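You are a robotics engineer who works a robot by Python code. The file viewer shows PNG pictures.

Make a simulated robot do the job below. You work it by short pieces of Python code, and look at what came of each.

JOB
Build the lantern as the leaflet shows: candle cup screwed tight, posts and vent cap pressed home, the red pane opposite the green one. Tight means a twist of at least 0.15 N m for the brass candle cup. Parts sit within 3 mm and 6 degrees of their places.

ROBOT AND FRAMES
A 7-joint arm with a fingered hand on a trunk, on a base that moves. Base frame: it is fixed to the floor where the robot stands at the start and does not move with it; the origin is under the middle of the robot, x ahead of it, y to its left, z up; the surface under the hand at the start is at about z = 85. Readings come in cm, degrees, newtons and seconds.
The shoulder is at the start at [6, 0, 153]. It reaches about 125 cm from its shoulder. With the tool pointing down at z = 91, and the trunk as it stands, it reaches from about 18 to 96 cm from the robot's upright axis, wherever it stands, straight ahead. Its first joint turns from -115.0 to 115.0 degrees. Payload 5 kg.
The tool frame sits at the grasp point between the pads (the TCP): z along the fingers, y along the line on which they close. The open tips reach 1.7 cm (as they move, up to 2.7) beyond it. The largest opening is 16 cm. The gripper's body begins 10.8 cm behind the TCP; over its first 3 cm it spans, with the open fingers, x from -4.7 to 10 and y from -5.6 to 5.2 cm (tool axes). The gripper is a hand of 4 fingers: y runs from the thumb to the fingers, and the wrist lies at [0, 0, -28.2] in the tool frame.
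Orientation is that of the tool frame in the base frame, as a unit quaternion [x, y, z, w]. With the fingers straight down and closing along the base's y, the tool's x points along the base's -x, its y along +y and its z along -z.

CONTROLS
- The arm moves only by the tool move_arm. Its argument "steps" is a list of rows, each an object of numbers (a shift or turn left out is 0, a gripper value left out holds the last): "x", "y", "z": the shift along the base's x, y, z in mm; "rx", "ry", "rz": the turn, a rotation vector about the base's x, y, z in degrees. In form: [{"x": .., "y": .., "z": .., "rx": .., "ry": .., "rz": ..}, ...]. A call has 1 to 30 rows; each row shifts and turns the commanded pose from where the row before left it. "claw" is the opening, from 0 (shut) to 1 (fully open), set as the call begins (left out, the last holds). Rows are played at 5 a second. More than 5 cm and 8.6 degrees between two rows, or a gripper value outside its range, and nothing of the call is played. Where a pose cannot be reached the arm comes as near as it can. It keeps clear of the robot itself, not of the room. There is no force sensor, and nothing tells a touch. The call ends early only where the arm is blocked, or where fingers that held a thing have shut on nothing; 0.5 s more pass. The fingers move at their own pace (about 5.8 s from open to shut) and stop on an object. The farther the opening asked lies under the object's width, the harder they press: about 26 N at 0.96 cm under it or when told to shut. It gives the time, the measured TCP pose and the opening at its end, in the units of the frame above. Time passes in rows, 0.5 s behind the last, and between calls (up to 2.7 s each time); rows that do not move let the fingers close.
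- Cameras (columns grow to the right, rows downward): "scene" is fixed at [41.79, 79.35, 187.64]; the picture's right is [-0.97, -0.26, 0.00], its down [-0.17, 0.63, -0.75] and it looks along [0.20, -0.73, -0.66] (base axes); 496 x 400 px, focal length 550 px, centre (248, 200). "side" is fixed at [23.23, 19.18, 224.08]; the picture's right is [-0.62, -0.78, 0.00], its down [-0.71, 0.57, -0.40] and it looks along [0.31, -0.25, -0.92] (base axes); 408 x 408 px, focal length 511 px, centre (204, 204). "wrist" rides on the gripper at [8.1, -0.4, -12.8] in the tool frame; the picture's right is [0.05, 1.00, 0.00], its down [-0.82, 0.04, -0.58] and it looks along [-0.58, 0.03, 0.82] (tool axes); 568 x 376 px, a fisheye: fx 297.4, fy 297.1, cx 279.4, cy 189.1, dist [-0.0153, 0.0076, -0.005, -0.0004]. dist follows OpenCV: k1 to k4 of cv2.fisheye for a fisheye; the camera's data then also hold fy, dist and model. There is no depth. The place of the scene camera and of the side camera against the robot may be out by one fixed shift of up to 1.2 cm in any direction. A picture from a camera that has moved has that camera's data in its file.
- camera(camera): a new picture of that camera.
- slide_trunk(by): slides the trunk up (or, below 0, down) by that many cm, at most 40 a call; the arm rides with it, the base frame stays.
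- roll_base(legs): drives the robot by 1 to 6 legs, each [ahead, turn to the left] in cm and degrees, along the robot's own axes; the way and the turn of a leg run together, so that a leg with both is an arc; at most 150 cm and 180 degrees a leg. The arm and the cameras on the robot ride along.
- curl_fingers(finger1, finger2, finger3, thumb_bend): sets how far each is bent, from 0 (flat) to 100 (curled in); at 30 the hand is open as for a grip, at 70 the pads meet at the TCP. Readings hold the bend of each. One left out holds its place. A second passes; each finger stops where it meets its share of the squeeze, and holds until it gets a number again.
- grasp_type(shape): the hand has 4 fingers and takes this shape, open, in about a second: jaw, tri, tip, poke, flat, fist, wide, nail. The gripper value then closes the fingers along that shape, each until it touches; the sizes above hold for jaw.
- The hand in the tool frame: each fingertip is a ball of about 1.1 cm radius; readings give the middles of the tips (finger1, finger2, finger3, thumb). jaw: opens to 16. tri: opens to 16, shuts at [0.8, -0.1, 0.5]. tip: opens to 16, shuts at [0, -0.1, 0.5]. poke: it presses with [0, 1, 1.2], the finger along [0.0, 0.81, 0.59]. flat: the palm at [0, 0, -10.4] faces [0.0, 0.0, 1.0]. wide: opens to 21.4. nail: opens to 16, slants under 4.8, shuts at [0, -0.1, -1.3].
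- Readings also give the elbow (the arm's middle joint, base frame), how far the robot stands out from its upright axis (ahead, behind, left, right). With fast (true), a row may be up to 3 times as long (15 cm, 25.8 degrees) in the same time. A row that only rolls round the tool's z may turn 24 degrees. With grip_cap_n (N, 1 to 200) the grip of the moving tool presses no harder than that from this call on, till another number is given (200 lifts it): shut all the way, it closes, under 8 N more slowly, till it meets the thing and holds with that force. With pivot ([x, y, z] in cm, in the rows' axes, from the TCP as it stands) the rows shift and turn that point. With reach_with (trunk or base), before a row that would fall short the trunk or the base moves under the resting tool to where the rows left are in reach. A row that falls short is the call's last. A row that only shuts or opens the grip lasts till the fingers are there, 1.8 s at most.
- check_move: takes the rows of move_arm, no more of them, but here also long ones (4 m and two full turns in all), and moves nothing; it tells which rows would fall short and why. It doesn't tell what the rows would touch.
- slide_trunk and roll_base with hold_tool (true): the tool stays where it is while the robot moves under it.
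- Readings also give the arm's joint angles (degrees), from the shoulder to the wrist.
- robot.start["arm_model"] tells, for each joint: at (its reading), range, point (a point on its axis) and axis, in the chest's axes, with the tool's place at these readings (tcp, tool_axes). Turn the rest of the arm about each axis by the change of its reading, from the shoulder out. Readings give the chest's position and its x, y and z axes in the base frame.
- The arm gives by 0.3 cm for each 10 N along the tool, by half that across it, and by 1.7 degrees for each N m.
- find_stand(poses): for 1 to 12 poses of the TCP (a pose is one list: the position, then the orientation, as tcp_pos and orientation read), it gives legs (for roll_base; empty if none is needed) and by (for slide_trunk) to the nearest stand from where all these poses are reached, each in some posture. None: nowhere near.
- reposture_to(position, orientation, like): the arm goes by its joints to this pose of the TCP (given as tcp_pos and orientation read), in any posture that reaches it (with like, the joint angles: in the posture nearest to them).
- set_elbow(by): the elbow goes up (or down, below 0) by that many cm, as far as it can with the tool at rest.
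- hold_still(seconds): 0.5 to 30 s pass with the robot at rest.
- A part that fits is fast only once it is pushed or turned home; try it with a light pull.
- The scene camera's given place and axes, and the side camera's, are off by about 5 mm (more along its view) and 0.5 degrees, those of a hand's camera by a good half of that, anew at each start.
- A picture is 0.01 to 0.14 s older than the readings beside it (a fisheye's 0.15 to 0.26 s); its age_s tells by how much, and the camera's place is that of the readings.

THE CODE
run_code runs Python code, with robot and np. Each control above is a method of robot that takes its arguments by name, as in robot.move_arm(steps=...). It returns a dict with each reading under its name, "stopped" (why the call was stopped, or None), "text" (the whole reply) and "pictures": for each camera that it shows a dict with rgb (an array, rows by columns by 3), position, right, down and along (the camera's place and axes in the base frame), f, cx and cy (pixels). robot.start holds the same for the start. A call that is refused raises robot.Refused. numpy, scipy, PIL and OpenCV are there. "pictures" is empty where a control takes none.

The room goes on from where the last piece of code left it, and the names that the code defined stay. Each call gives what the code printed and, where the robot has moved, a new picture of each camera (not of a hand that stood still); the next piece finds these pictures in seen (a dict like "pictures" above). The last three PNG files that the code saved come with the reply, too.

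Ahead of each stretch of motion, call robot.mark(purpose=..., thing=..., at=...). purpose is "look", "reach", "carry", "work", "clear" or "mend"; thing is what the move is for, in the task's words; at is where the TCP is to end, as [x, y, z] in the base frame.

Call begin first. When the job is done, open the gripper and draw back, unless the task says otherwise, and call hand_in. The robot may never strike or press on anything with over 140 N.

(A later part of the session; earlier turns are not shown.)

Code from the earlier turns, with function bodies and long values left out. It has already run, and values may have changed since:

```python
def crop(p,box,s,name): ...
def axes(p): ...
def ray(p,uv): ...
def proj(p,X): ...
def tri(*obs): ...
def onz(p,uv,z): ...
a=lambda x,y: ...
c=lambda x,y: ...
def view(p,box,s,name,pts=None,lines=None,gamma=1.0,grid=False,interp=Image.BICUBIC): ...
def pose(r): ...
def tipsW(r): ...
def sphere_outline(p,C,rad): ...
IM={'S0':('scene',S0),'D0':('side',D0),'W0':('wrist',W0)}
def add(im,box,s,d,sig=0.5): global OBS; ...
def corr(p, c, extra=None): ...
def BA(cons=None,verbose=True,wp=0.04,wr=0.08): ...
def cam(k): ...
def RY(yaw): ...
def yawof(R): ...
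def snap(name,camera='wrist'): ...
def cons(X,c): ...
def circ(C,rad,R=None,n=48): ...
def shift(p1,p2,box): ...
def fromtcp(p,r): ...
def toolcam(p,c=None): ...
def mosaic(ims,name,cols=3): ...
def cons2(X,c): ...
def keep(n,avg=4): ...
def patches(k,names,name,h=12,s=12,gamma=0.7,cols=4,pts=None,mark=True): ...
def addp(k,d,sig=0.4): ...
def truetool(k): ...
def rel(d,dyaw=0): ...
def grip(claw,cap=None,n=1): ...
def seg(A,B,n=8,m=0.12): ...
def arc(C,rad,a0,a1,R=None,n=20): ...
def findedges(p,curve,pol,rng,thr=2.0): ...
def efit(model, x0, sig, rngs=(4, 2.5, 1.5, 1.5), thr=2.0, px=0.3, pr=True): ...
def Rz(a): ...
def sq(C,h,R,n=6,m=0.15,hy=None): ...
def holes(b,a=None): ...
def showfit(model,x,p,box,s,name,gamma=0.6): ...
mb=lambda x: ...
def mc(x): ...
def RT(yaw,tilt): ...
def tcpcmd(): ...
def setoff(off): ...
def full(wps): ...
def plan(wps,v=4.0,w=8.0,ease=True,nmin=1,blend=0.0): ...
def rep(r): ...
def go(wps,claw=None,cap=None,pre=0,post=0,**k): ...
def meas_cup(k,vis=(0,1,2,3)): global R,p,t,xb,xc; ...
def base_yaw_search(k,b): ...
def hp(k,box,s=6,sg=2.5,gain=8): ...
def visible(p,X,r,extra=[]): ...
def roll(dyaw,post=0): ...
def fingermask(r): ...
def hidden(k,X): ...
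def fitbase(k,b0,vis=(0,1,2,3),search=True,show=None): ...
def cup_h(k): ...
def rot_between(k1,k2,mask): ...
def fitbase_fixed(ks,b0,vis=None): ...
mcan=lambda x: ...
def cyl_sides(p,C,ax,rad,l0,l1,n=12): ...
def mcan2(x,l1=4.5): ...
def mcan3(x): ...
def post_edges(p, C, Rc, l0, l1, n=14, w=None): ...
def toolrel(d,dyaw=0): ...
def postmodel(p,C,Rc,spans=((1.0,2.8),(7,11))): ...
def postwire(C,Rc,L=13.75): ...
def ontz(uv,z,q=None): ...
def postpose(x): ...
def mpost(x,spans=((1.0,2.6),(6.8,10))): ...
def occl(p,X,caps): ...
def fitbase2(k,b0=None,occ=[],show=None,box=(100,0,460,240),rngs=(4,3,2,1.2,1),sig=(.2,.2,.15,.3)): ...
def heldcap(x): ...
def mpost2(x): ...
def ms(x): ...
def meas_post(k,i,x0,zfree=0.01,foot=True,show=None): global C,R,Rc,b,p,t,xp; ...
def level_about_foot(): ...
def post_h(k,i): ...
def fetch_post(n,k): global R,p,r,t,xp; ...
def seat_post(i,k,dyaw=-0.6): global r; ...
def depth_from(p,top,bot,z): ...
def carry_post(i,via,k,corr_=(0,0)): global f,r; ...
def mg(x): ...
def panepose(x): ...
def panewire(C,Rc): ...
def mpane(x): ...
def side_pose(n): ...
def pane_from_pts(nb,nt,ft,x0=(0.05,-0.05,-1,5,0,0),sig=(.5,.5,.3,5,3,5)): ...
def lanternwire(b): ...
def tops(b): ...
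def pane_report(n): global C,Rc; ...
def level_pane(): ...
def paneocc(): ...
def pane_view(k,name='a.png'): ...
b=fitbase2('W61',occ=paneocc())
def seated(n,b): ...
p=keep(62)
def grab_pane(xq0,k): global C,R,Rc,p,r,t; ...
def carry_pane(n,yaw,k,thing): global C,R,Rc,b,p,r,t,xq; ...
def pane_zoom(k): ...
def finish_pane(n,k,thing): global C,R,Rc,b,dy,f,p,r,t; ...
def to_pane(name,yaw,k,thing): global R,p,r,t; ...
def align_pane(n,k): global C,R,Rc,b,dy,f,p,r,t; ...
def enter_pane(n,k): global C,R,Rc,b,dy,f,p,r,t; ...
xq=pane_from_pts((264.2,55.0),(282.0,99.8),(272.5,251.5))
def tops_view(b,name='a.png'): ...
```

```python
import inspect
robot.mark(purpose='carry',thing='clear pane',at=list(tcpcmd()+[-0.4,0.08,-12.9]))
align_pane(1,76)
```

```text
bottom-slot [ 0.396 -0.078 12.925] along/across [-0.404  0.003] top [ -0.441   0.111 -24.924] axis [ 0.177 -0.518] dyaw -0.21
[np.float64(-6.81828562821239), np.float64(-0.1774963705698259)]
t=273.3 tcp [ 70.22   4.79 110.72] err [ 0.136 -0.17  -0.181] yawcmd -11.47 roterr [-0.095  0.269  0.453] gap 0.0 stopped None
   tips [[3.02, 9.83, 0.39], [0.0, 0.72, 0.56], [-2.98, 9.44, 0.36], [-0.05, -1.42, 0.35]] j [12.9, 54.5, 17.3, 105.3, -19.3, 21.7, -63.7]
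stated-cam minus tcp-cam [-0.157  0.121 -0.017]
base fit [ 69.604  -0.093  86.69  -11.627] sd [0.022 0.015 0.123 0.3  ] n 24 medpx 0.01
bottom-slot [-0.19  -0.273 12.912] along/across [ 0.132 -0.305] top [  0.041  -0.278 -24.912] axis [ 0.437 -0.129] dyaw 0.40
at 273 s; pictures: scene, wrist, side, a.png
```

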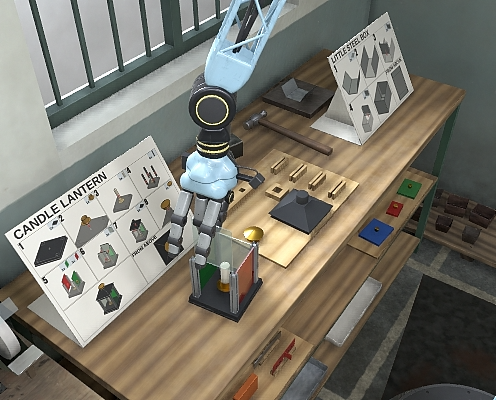

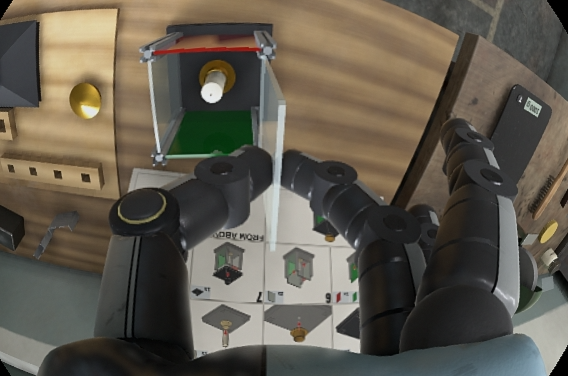

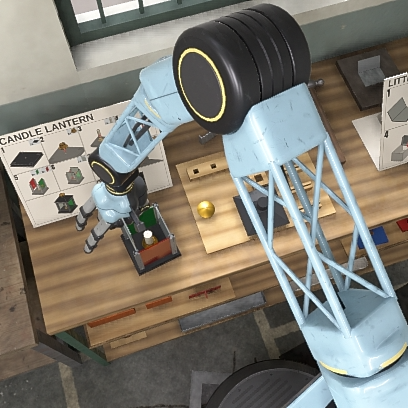

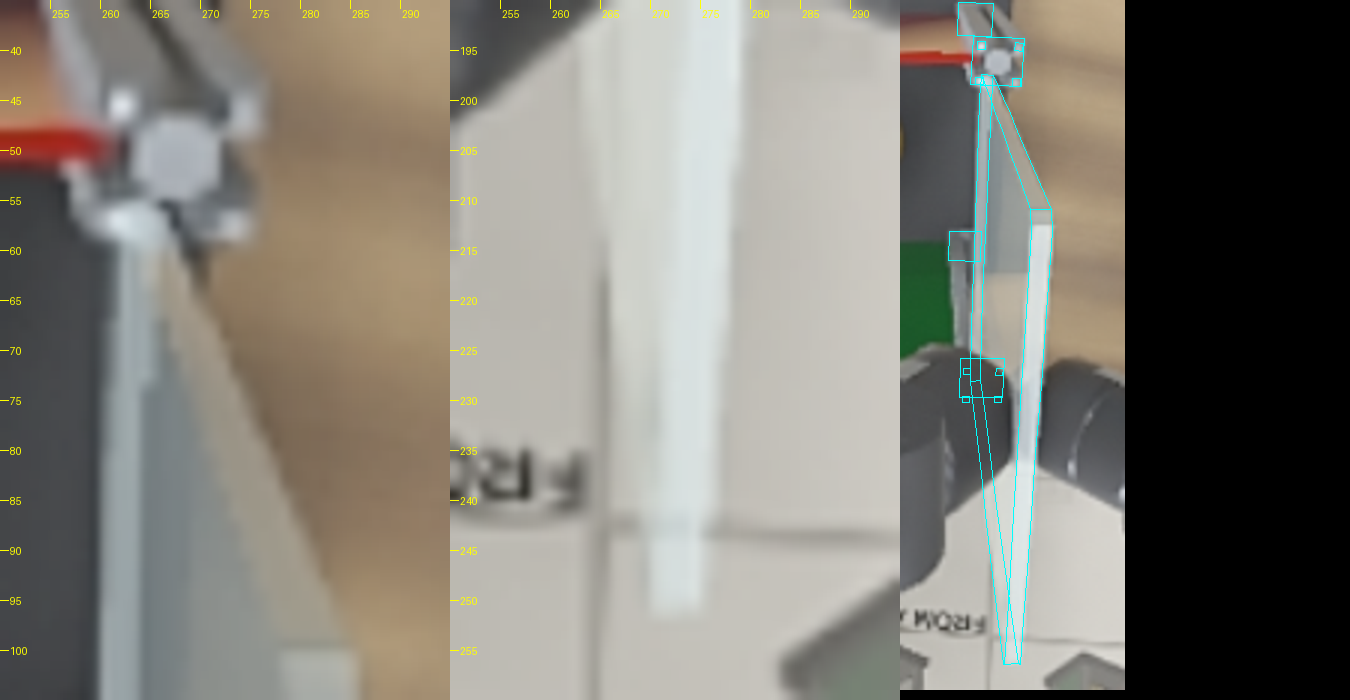

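```python
enter_pane(1,77)
```

```text
bottom-slot [-0.19  -0.273 12.912] along/across [ 0.132 -0.305] top [  0.041  -0.278 -24.912] axis [ 0.437 -0.129] dyaw 0.40
t=275.4 tcp [ 70.33   4.96 109.05] err [ 0.161 -0.158 -0.136] yawcmd -11.67 roterr [-0.113 -0.28   0.038] gap 0.0 stopped None
   tips [[3.05, 9.59, 0.48], [0.0, 0.65, 0.7], [-2.98, 9.44, 0.36], [-0.05, -1.42, 0.35]] j [12.2, 55.9, 16.3, 105.2, -19.7, 19.2, -62.9]
stated-cam minus tcp-cam [-0.112  0.142 -0.01 ]
base fit [ 69.588  -0.148  86.72  -11.632] sd [0.023 0.016 0.12  0.3  ] n 24 medpx 0.01
bottom-slot [ 0.097 -0.031 11.206] along/across [-0.101 -0.011] top [ -0.004  -0.033 -23.205] axis [-0.463  0.106] dyaw -0.20
at 275 s; pictures: scene, wrist, side, a.png
```

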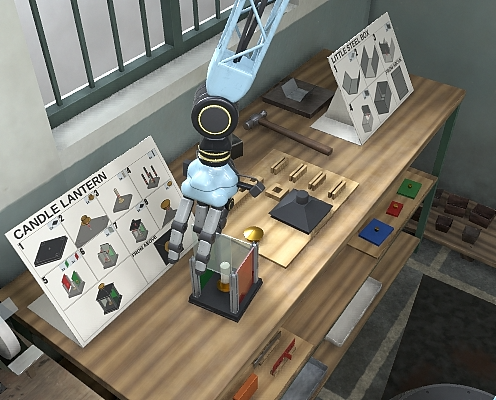

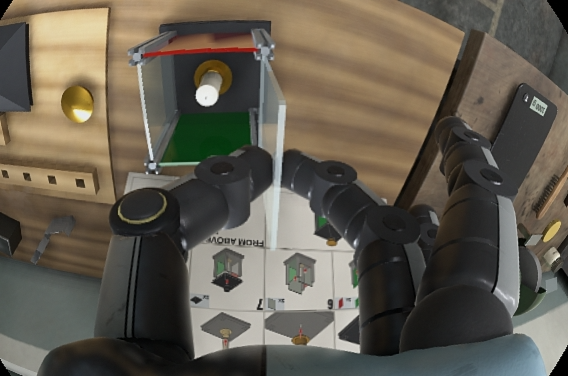

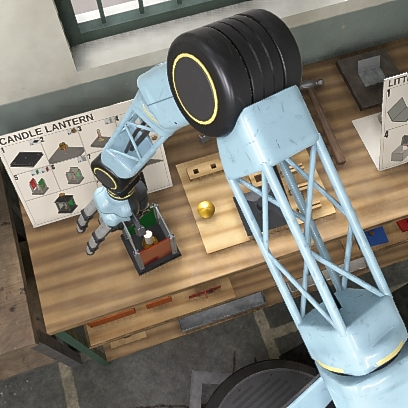

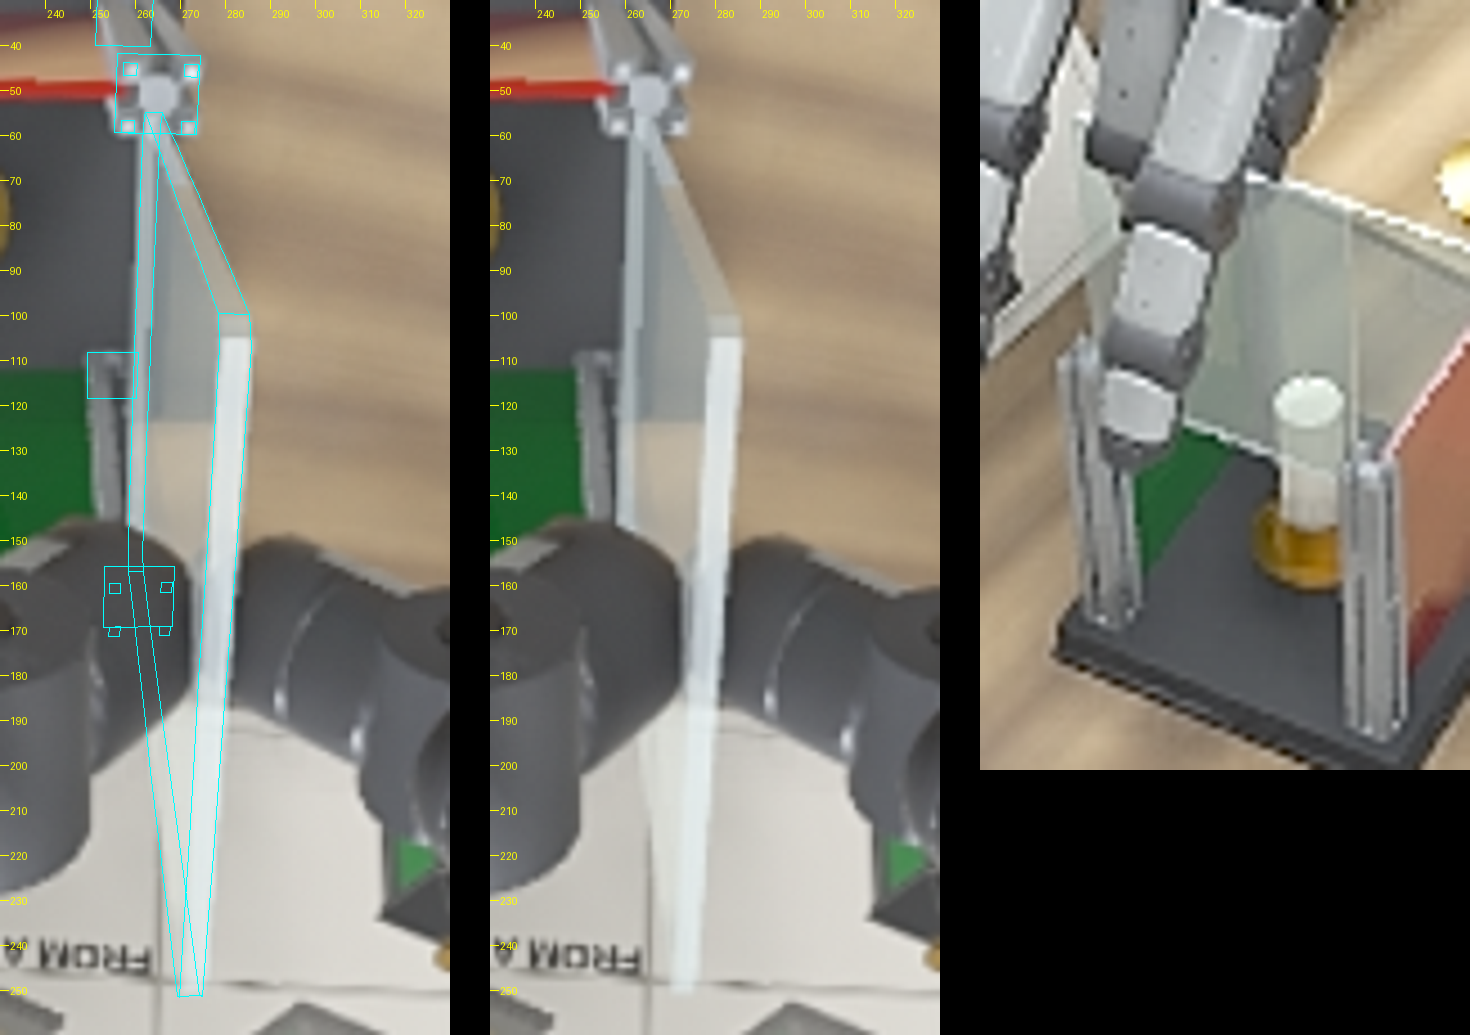

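```python
finish_pane(1,78,'clear pane')
```

```text
t=277.8 tcp [70.29  4.89 98.79] err [ 0.12  -0.251 -0.191] yawcmd -11.57 roterr [-0.089 -0.053 -0.048] gap 0.0 stopped None
   tips [[3.05, 9.59, 0.48], [0.0, 0.65, 0.7], [-2.98, 9.44, 0.36], [0.05, -1.22, 0.35]] j [9.9, 66.4, 13.4, 99.6, -21.5, 13.9, -62.2]
t=279.1 tcp [70.3   4.98 97.99] err [ 0.13  -0.161  0.129] yawcmd -11.57 roterr [-0.101 -0.167 -0.055] gap 0.0 stopped None
   tips [[3.05, 9.59, 0.48], [0.03, 0.73, 0.68], [-2.98, 9.44, 0.36], [0.05, -1.22, 0.35]] j [9.7, 67.3, 13.1, 99.1, -21.6, 13.4, -62.1]
t=280.8 tcp [70.25  4.9  97.68] err [ 0.08  -0.241 -0.181] yawcmd -11.57 roterr [-0.101 -0.167 -0.055] gap 2.48 stopped None
   tips [[2.95, 12.19, -1.12], [-0.04, 2.21, 0.62], [-3.02, 12.51, -1.48], [-0.02, -2.52, 0.48]] j [9.7, 67.4, 13.0, 99.1, -21.6, 13.3, -62.1]
stated-cam minus tcp-cam [0.033 0.166 0.144]
base fit [ 69.537  -0.146  86.712 -11.638] sd [0.021 0.014 0.037 0.145] n 30 medpx 0.13
bottom-slot [ 0.067 -0.093 -0.149] along/across [-0.084 -0.078] top [ -0.001  -0.101 -11.85 ] axis [-0.398  0.107] dyaw -0.22
at 281 s; pictures: scene, wrist, side, a.png
```

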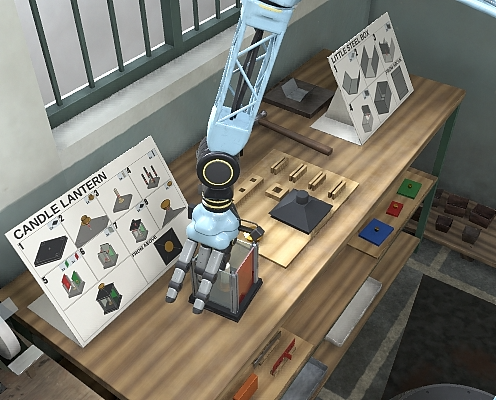

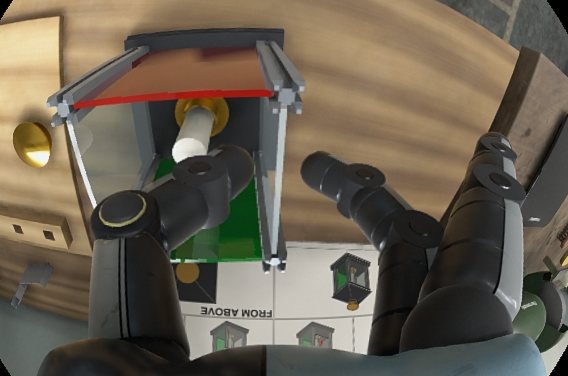

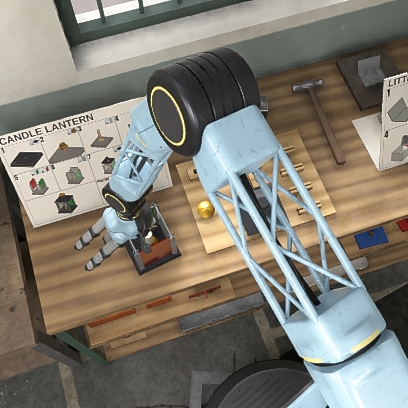

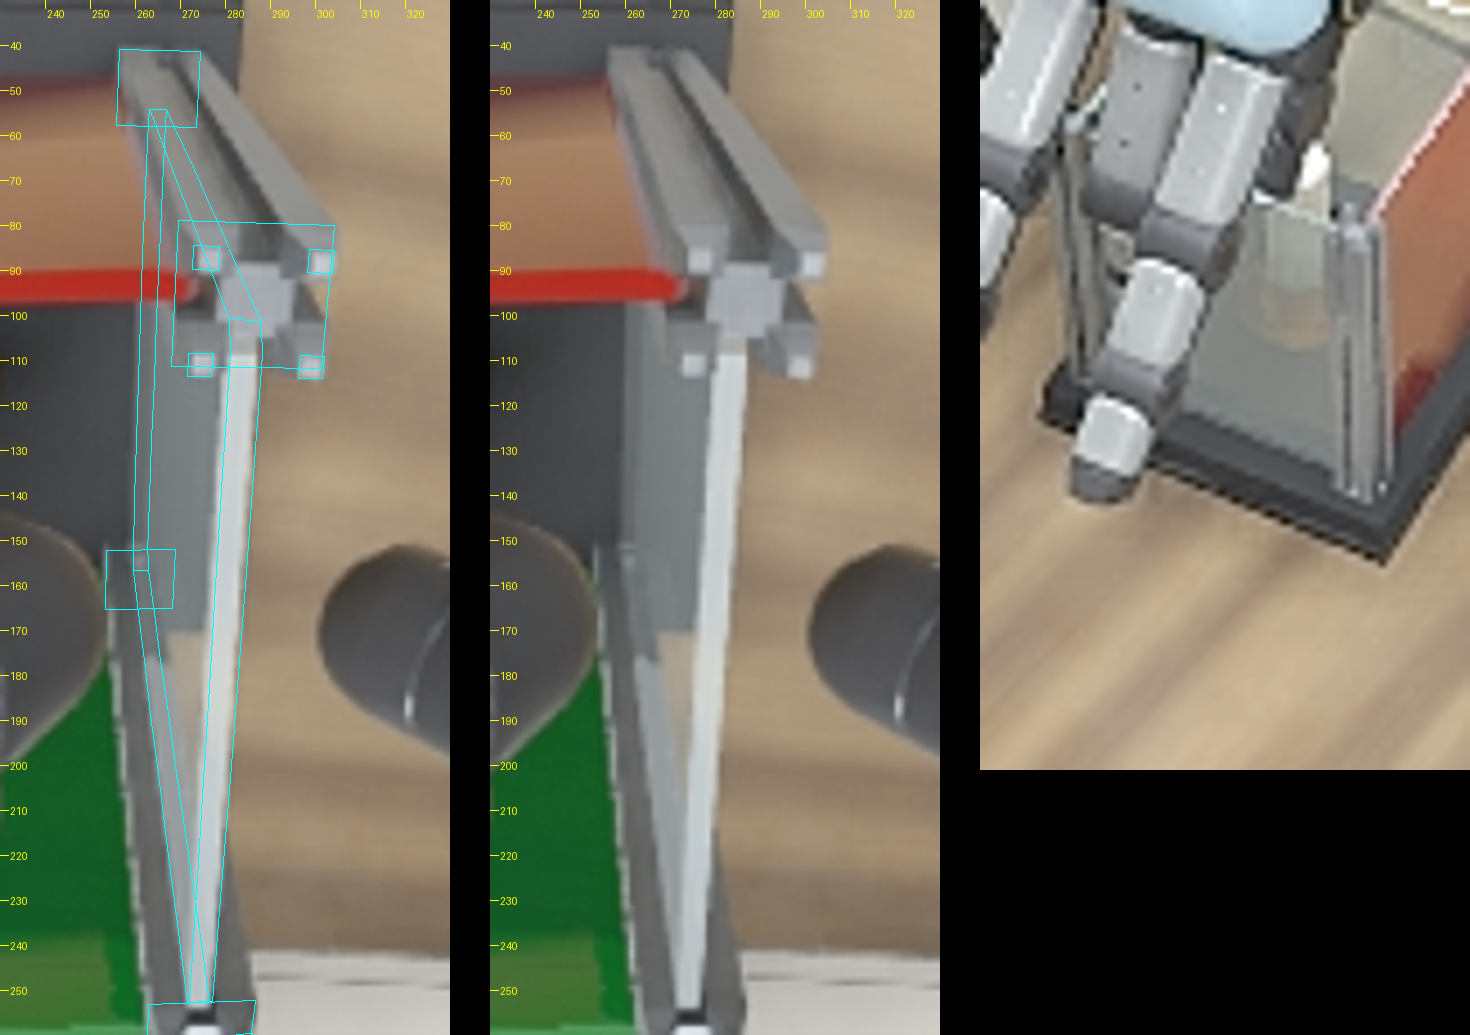

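```python
print([k for k in IM if k.startswith('W')])
for k in IM:
    if k.startswith('W'):
        try:
            p_=cam(k); uv=np.ravel(proj(p_,np.array([57.78,-31.21,90.])))
            d_=np.linalg.norm(p_['position']-[57.78,-31.21,90.])
            if 0<uv[0]<568 and 0<uv[1]<376: print(k,uv.round(),round(d_,1),p_['position'].round(1))
        except Exception as e: print(k,e)
```

```text
['W0', 'W1', 'W2', 'W2b', 'W2c', 'W3', 'W4', 'W5', 'W6', 'W7', 'W8', 'W9', 'W10', 'W11', 'W12', 'W13', 'W14', 'W15', 'W16', 'W17', 'W18', 'W19', 'W20', 'W21', 'W22', 'W23', 'W24', 'W25', 'W26', 'W27', 'W28', 'W29', 'W30', 'W31', 'W32', 'W33', 'W34', 'W35', 'W36', 'W37', 'W38', 'W39', 'W40', 'W41', 'W42', 'W43', 'W44', 'W45', 'W46', 'W47', 'W48', 'W49', 'W50', 'W51', 'W52', 'W53', 'W54', 'W55', 'W56', 'W57', 'W58', 'W59', 'W60', 'W61', 'W62', 'W63', 'W64', 'W65', 'W66', 'W67', 'W68', 'W69', 'W70', 'W71', 'W72', 'W73', 'W74', 'W75', 'W76', 'W77', 'W78']
W0 [450. 205.] 57.0 [ 29.8 -63.7 127.5]
W1 [283. 110.] 34.1 [ 47.8 -36.8 122.1]
W10 [ 23. 294.] 39.9 [ 64.    6.1 102.7]
W11 [432. 345.] 42.7 [ 77.1   4.8 102.7]
W16 [121. 351.] 42.1 [ 67.8   7.6 102.7]
W24 [453. 347.] 42.2 [ 77.6   3.9 102.6]
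W25 [371.  26.] 24.4 [ 57.5 -38.2 113.4]
W26 [412.  33.] 16.4 [ 57.8 -37.9 105. ]
W27 [416.  38.] 16.7 [ 57.5 -38.3 105.1]
W40 [516.  59.] 25.8 [ 74.6 -37.2 108.6]
W45 [501. 123.] 26.2 [ 72.9 -42.4 108.4]
W50 [479. 177.] 27.9 [ 71.  -47.3 108.6]
W58 [200. 270.] 53.8 [ 74.5   7.3 123.7]
W59 [196. 278.] 52.4 [ 74.3   7.  121.7]
W60 [194. 325.] 47.4 [ 74.4   7.2 112.3]
W61 [191. 335.] 46.5 [ 74.5   7.  110.5]
W62 [287. 230.] 31.9 [ 54.2 -53.  113. ]
W63 [292. 255.] 29.7 [ 54.2 -53.2 109.6]
W67 [225. 232.] 31.8 [ 48.1 -50.8 113.1]
W68 [226. 258.] 29.4 [ 48.1 -51.  109.6]
W69 [448. 130.] 46.6 [ 76.9  -5.3 123.7]
W70 [451. 133.] 46.7 [ 77.   -4.7 123.3]
W71 [456. 139.] 45.5 [ 77.2  -4.9 121.7]
W72 [505. 180.] 38.5 [ 77.1  -4.9 110.4]
at 281 s; pictures: none, as the robot has not moved
```

```python
def around(k,X,h,s,gamma=0.6,lines=None,pts=None,hy=None,grid=10):
    p_=cam(k); u,v=np.ravel(proj(p_,np.array(X,float))); hy=h if hy is None else hy
    return view(p_,(u-h,v-hy,u+h,v+hy),s,None,gamma=gamma,grid=grid,lines=lines,pts=pts)
X=[57.78,-31.21,88.5]
mosaic([around(k,X,h,s) for k,h,s in (('W1',85,3),('W10',64,4),('W11',64,4),('W16',64,4),('W45',100,2.5),('W50',100,2.5))],'a.png')
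mosaic([around(k,X,h,s) for k,h,s in (('W0',50,5),('W72',64,4),('W69',64,4),('W67',85,3),('S78',42,6),('W40',100,2.5))],'b.png')
mosaic([view(cam('W76'),(180,225,380,305),6,None,gamma=0.8).rotate(180),view(cam('W78'),(150,240,400,360),5,None,gamma=0.8).rotate(180)],'c.png',cols=1)
```

```text
at 281 s; pictures: a.png, b.png, c.png
```

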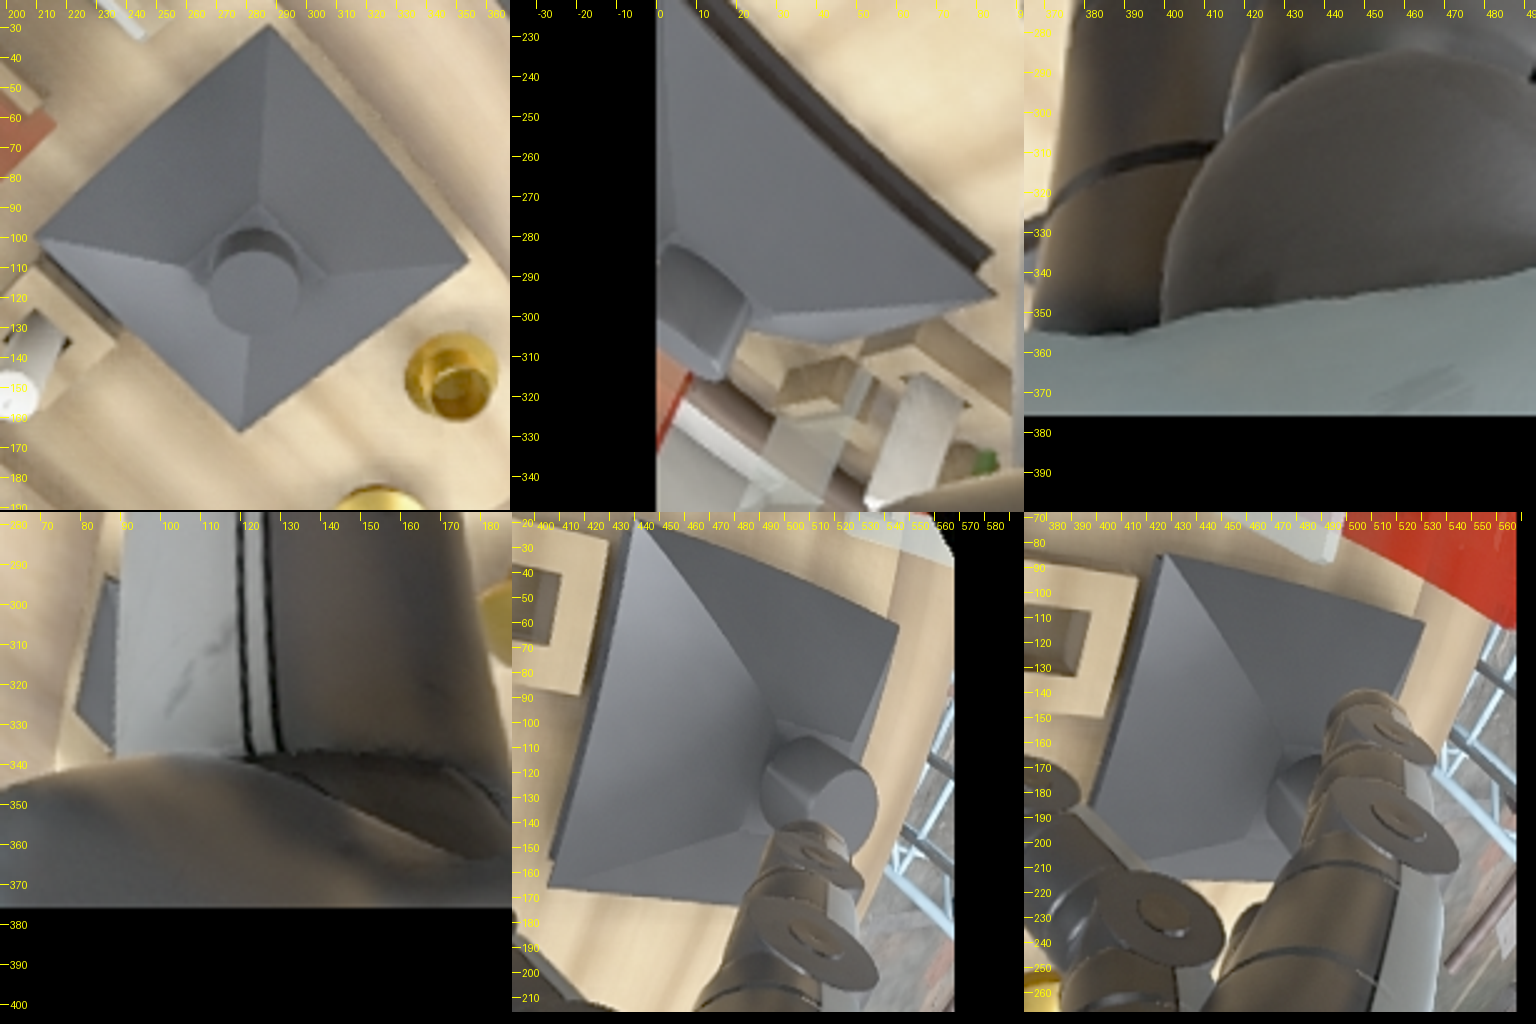

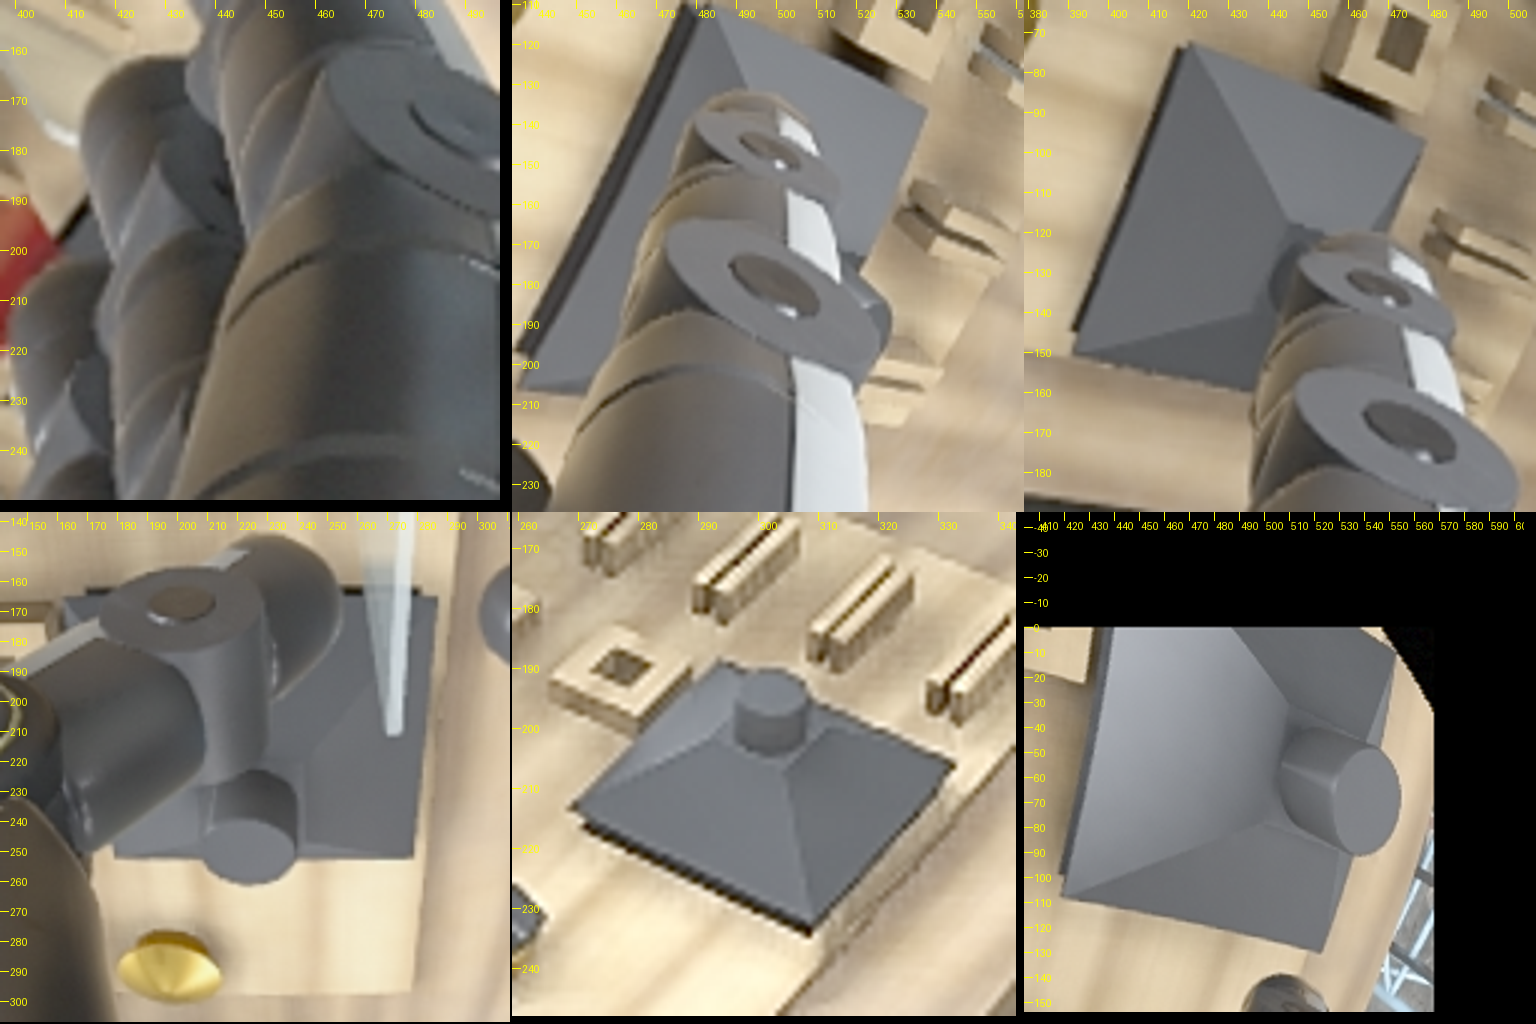

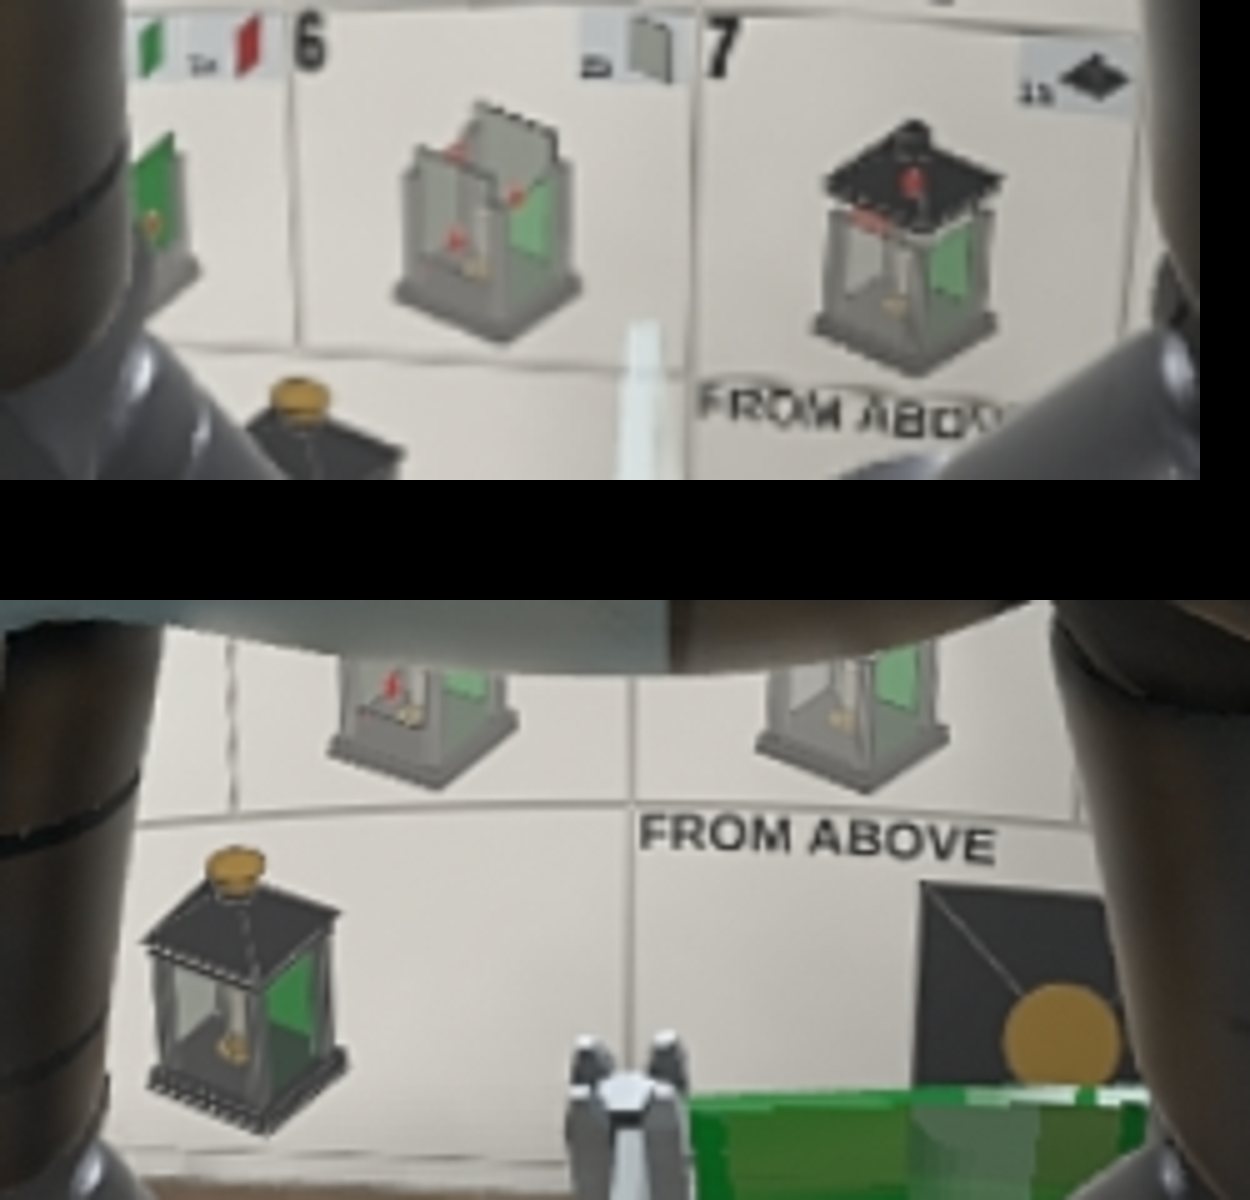

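```python
RG=dict(he=6.4,ze=1.54,ht=1.6,zt=5.0,rc=1.52,zc=7.0,hs=6.35)
def sqw(C,h,R,z,n=10):
    K=np.array(C)+R.apply([[h,-h,z],[h,h,z],[-h,h,z],[-h,-h,z],[h,-h,z]]); return K,[seg(K[i],K[i+1],n,0) for i in range(4)]
def roofwire(C,R,g=None,p=None,skirt=True):
    g=g or RG; C=np.array(C,float)
    Ke,Le=sqw(C,g['he'],R,g['ze']); Kt,Lt=sqw(C,g['ht'],R,g['zt']); Ks,Ls=sqw(C,g['hs'],R,0)
    L=Le+Lt+(Ls if skirt else [])+[seg(Ke[i],Kt[i],8,0) for i in range(4)]+[circ(C+R.apply([0,0,g['zc']]),g['rc'],R),circ(C+R.apply([0,0,g['zt']]),g['rc'],R)]
    if p is not None: L+=cyl_sides(p,C,R.apply([0,0,1]),g['rc'],g['zt'],g['zc'])
    return L
C0=np.array([57.75,-31.2,85.8]); Rr=Rz(-20.3)
mosaic([around(k,X,h,s,lines=roofwire(C0,Rr,p=cam(k))) for k,h,s in (('W1',85,4),('W10',85,4),('W45',113,3),('W40',113,3))],'a.png',cols=2)
mosaic([view(cam('W10'),(50,250,100,305),14,None,gamma=0.5,grid=5),view(cam('W10'),(0,270,50,325),14,None,gamma=0.6,grid=5)],'b.png')
mosaic([around(k,X,h,s,lines=roofwire(C0,Rr,p=cam(k))) for k,h,s in (('W25',113,3),('W26',170,2),('W69',68,5),('W62',85,4))],'c.png',cols=2)
```

```text
at 281 s; pictures: a.png, b.png, c.png
```

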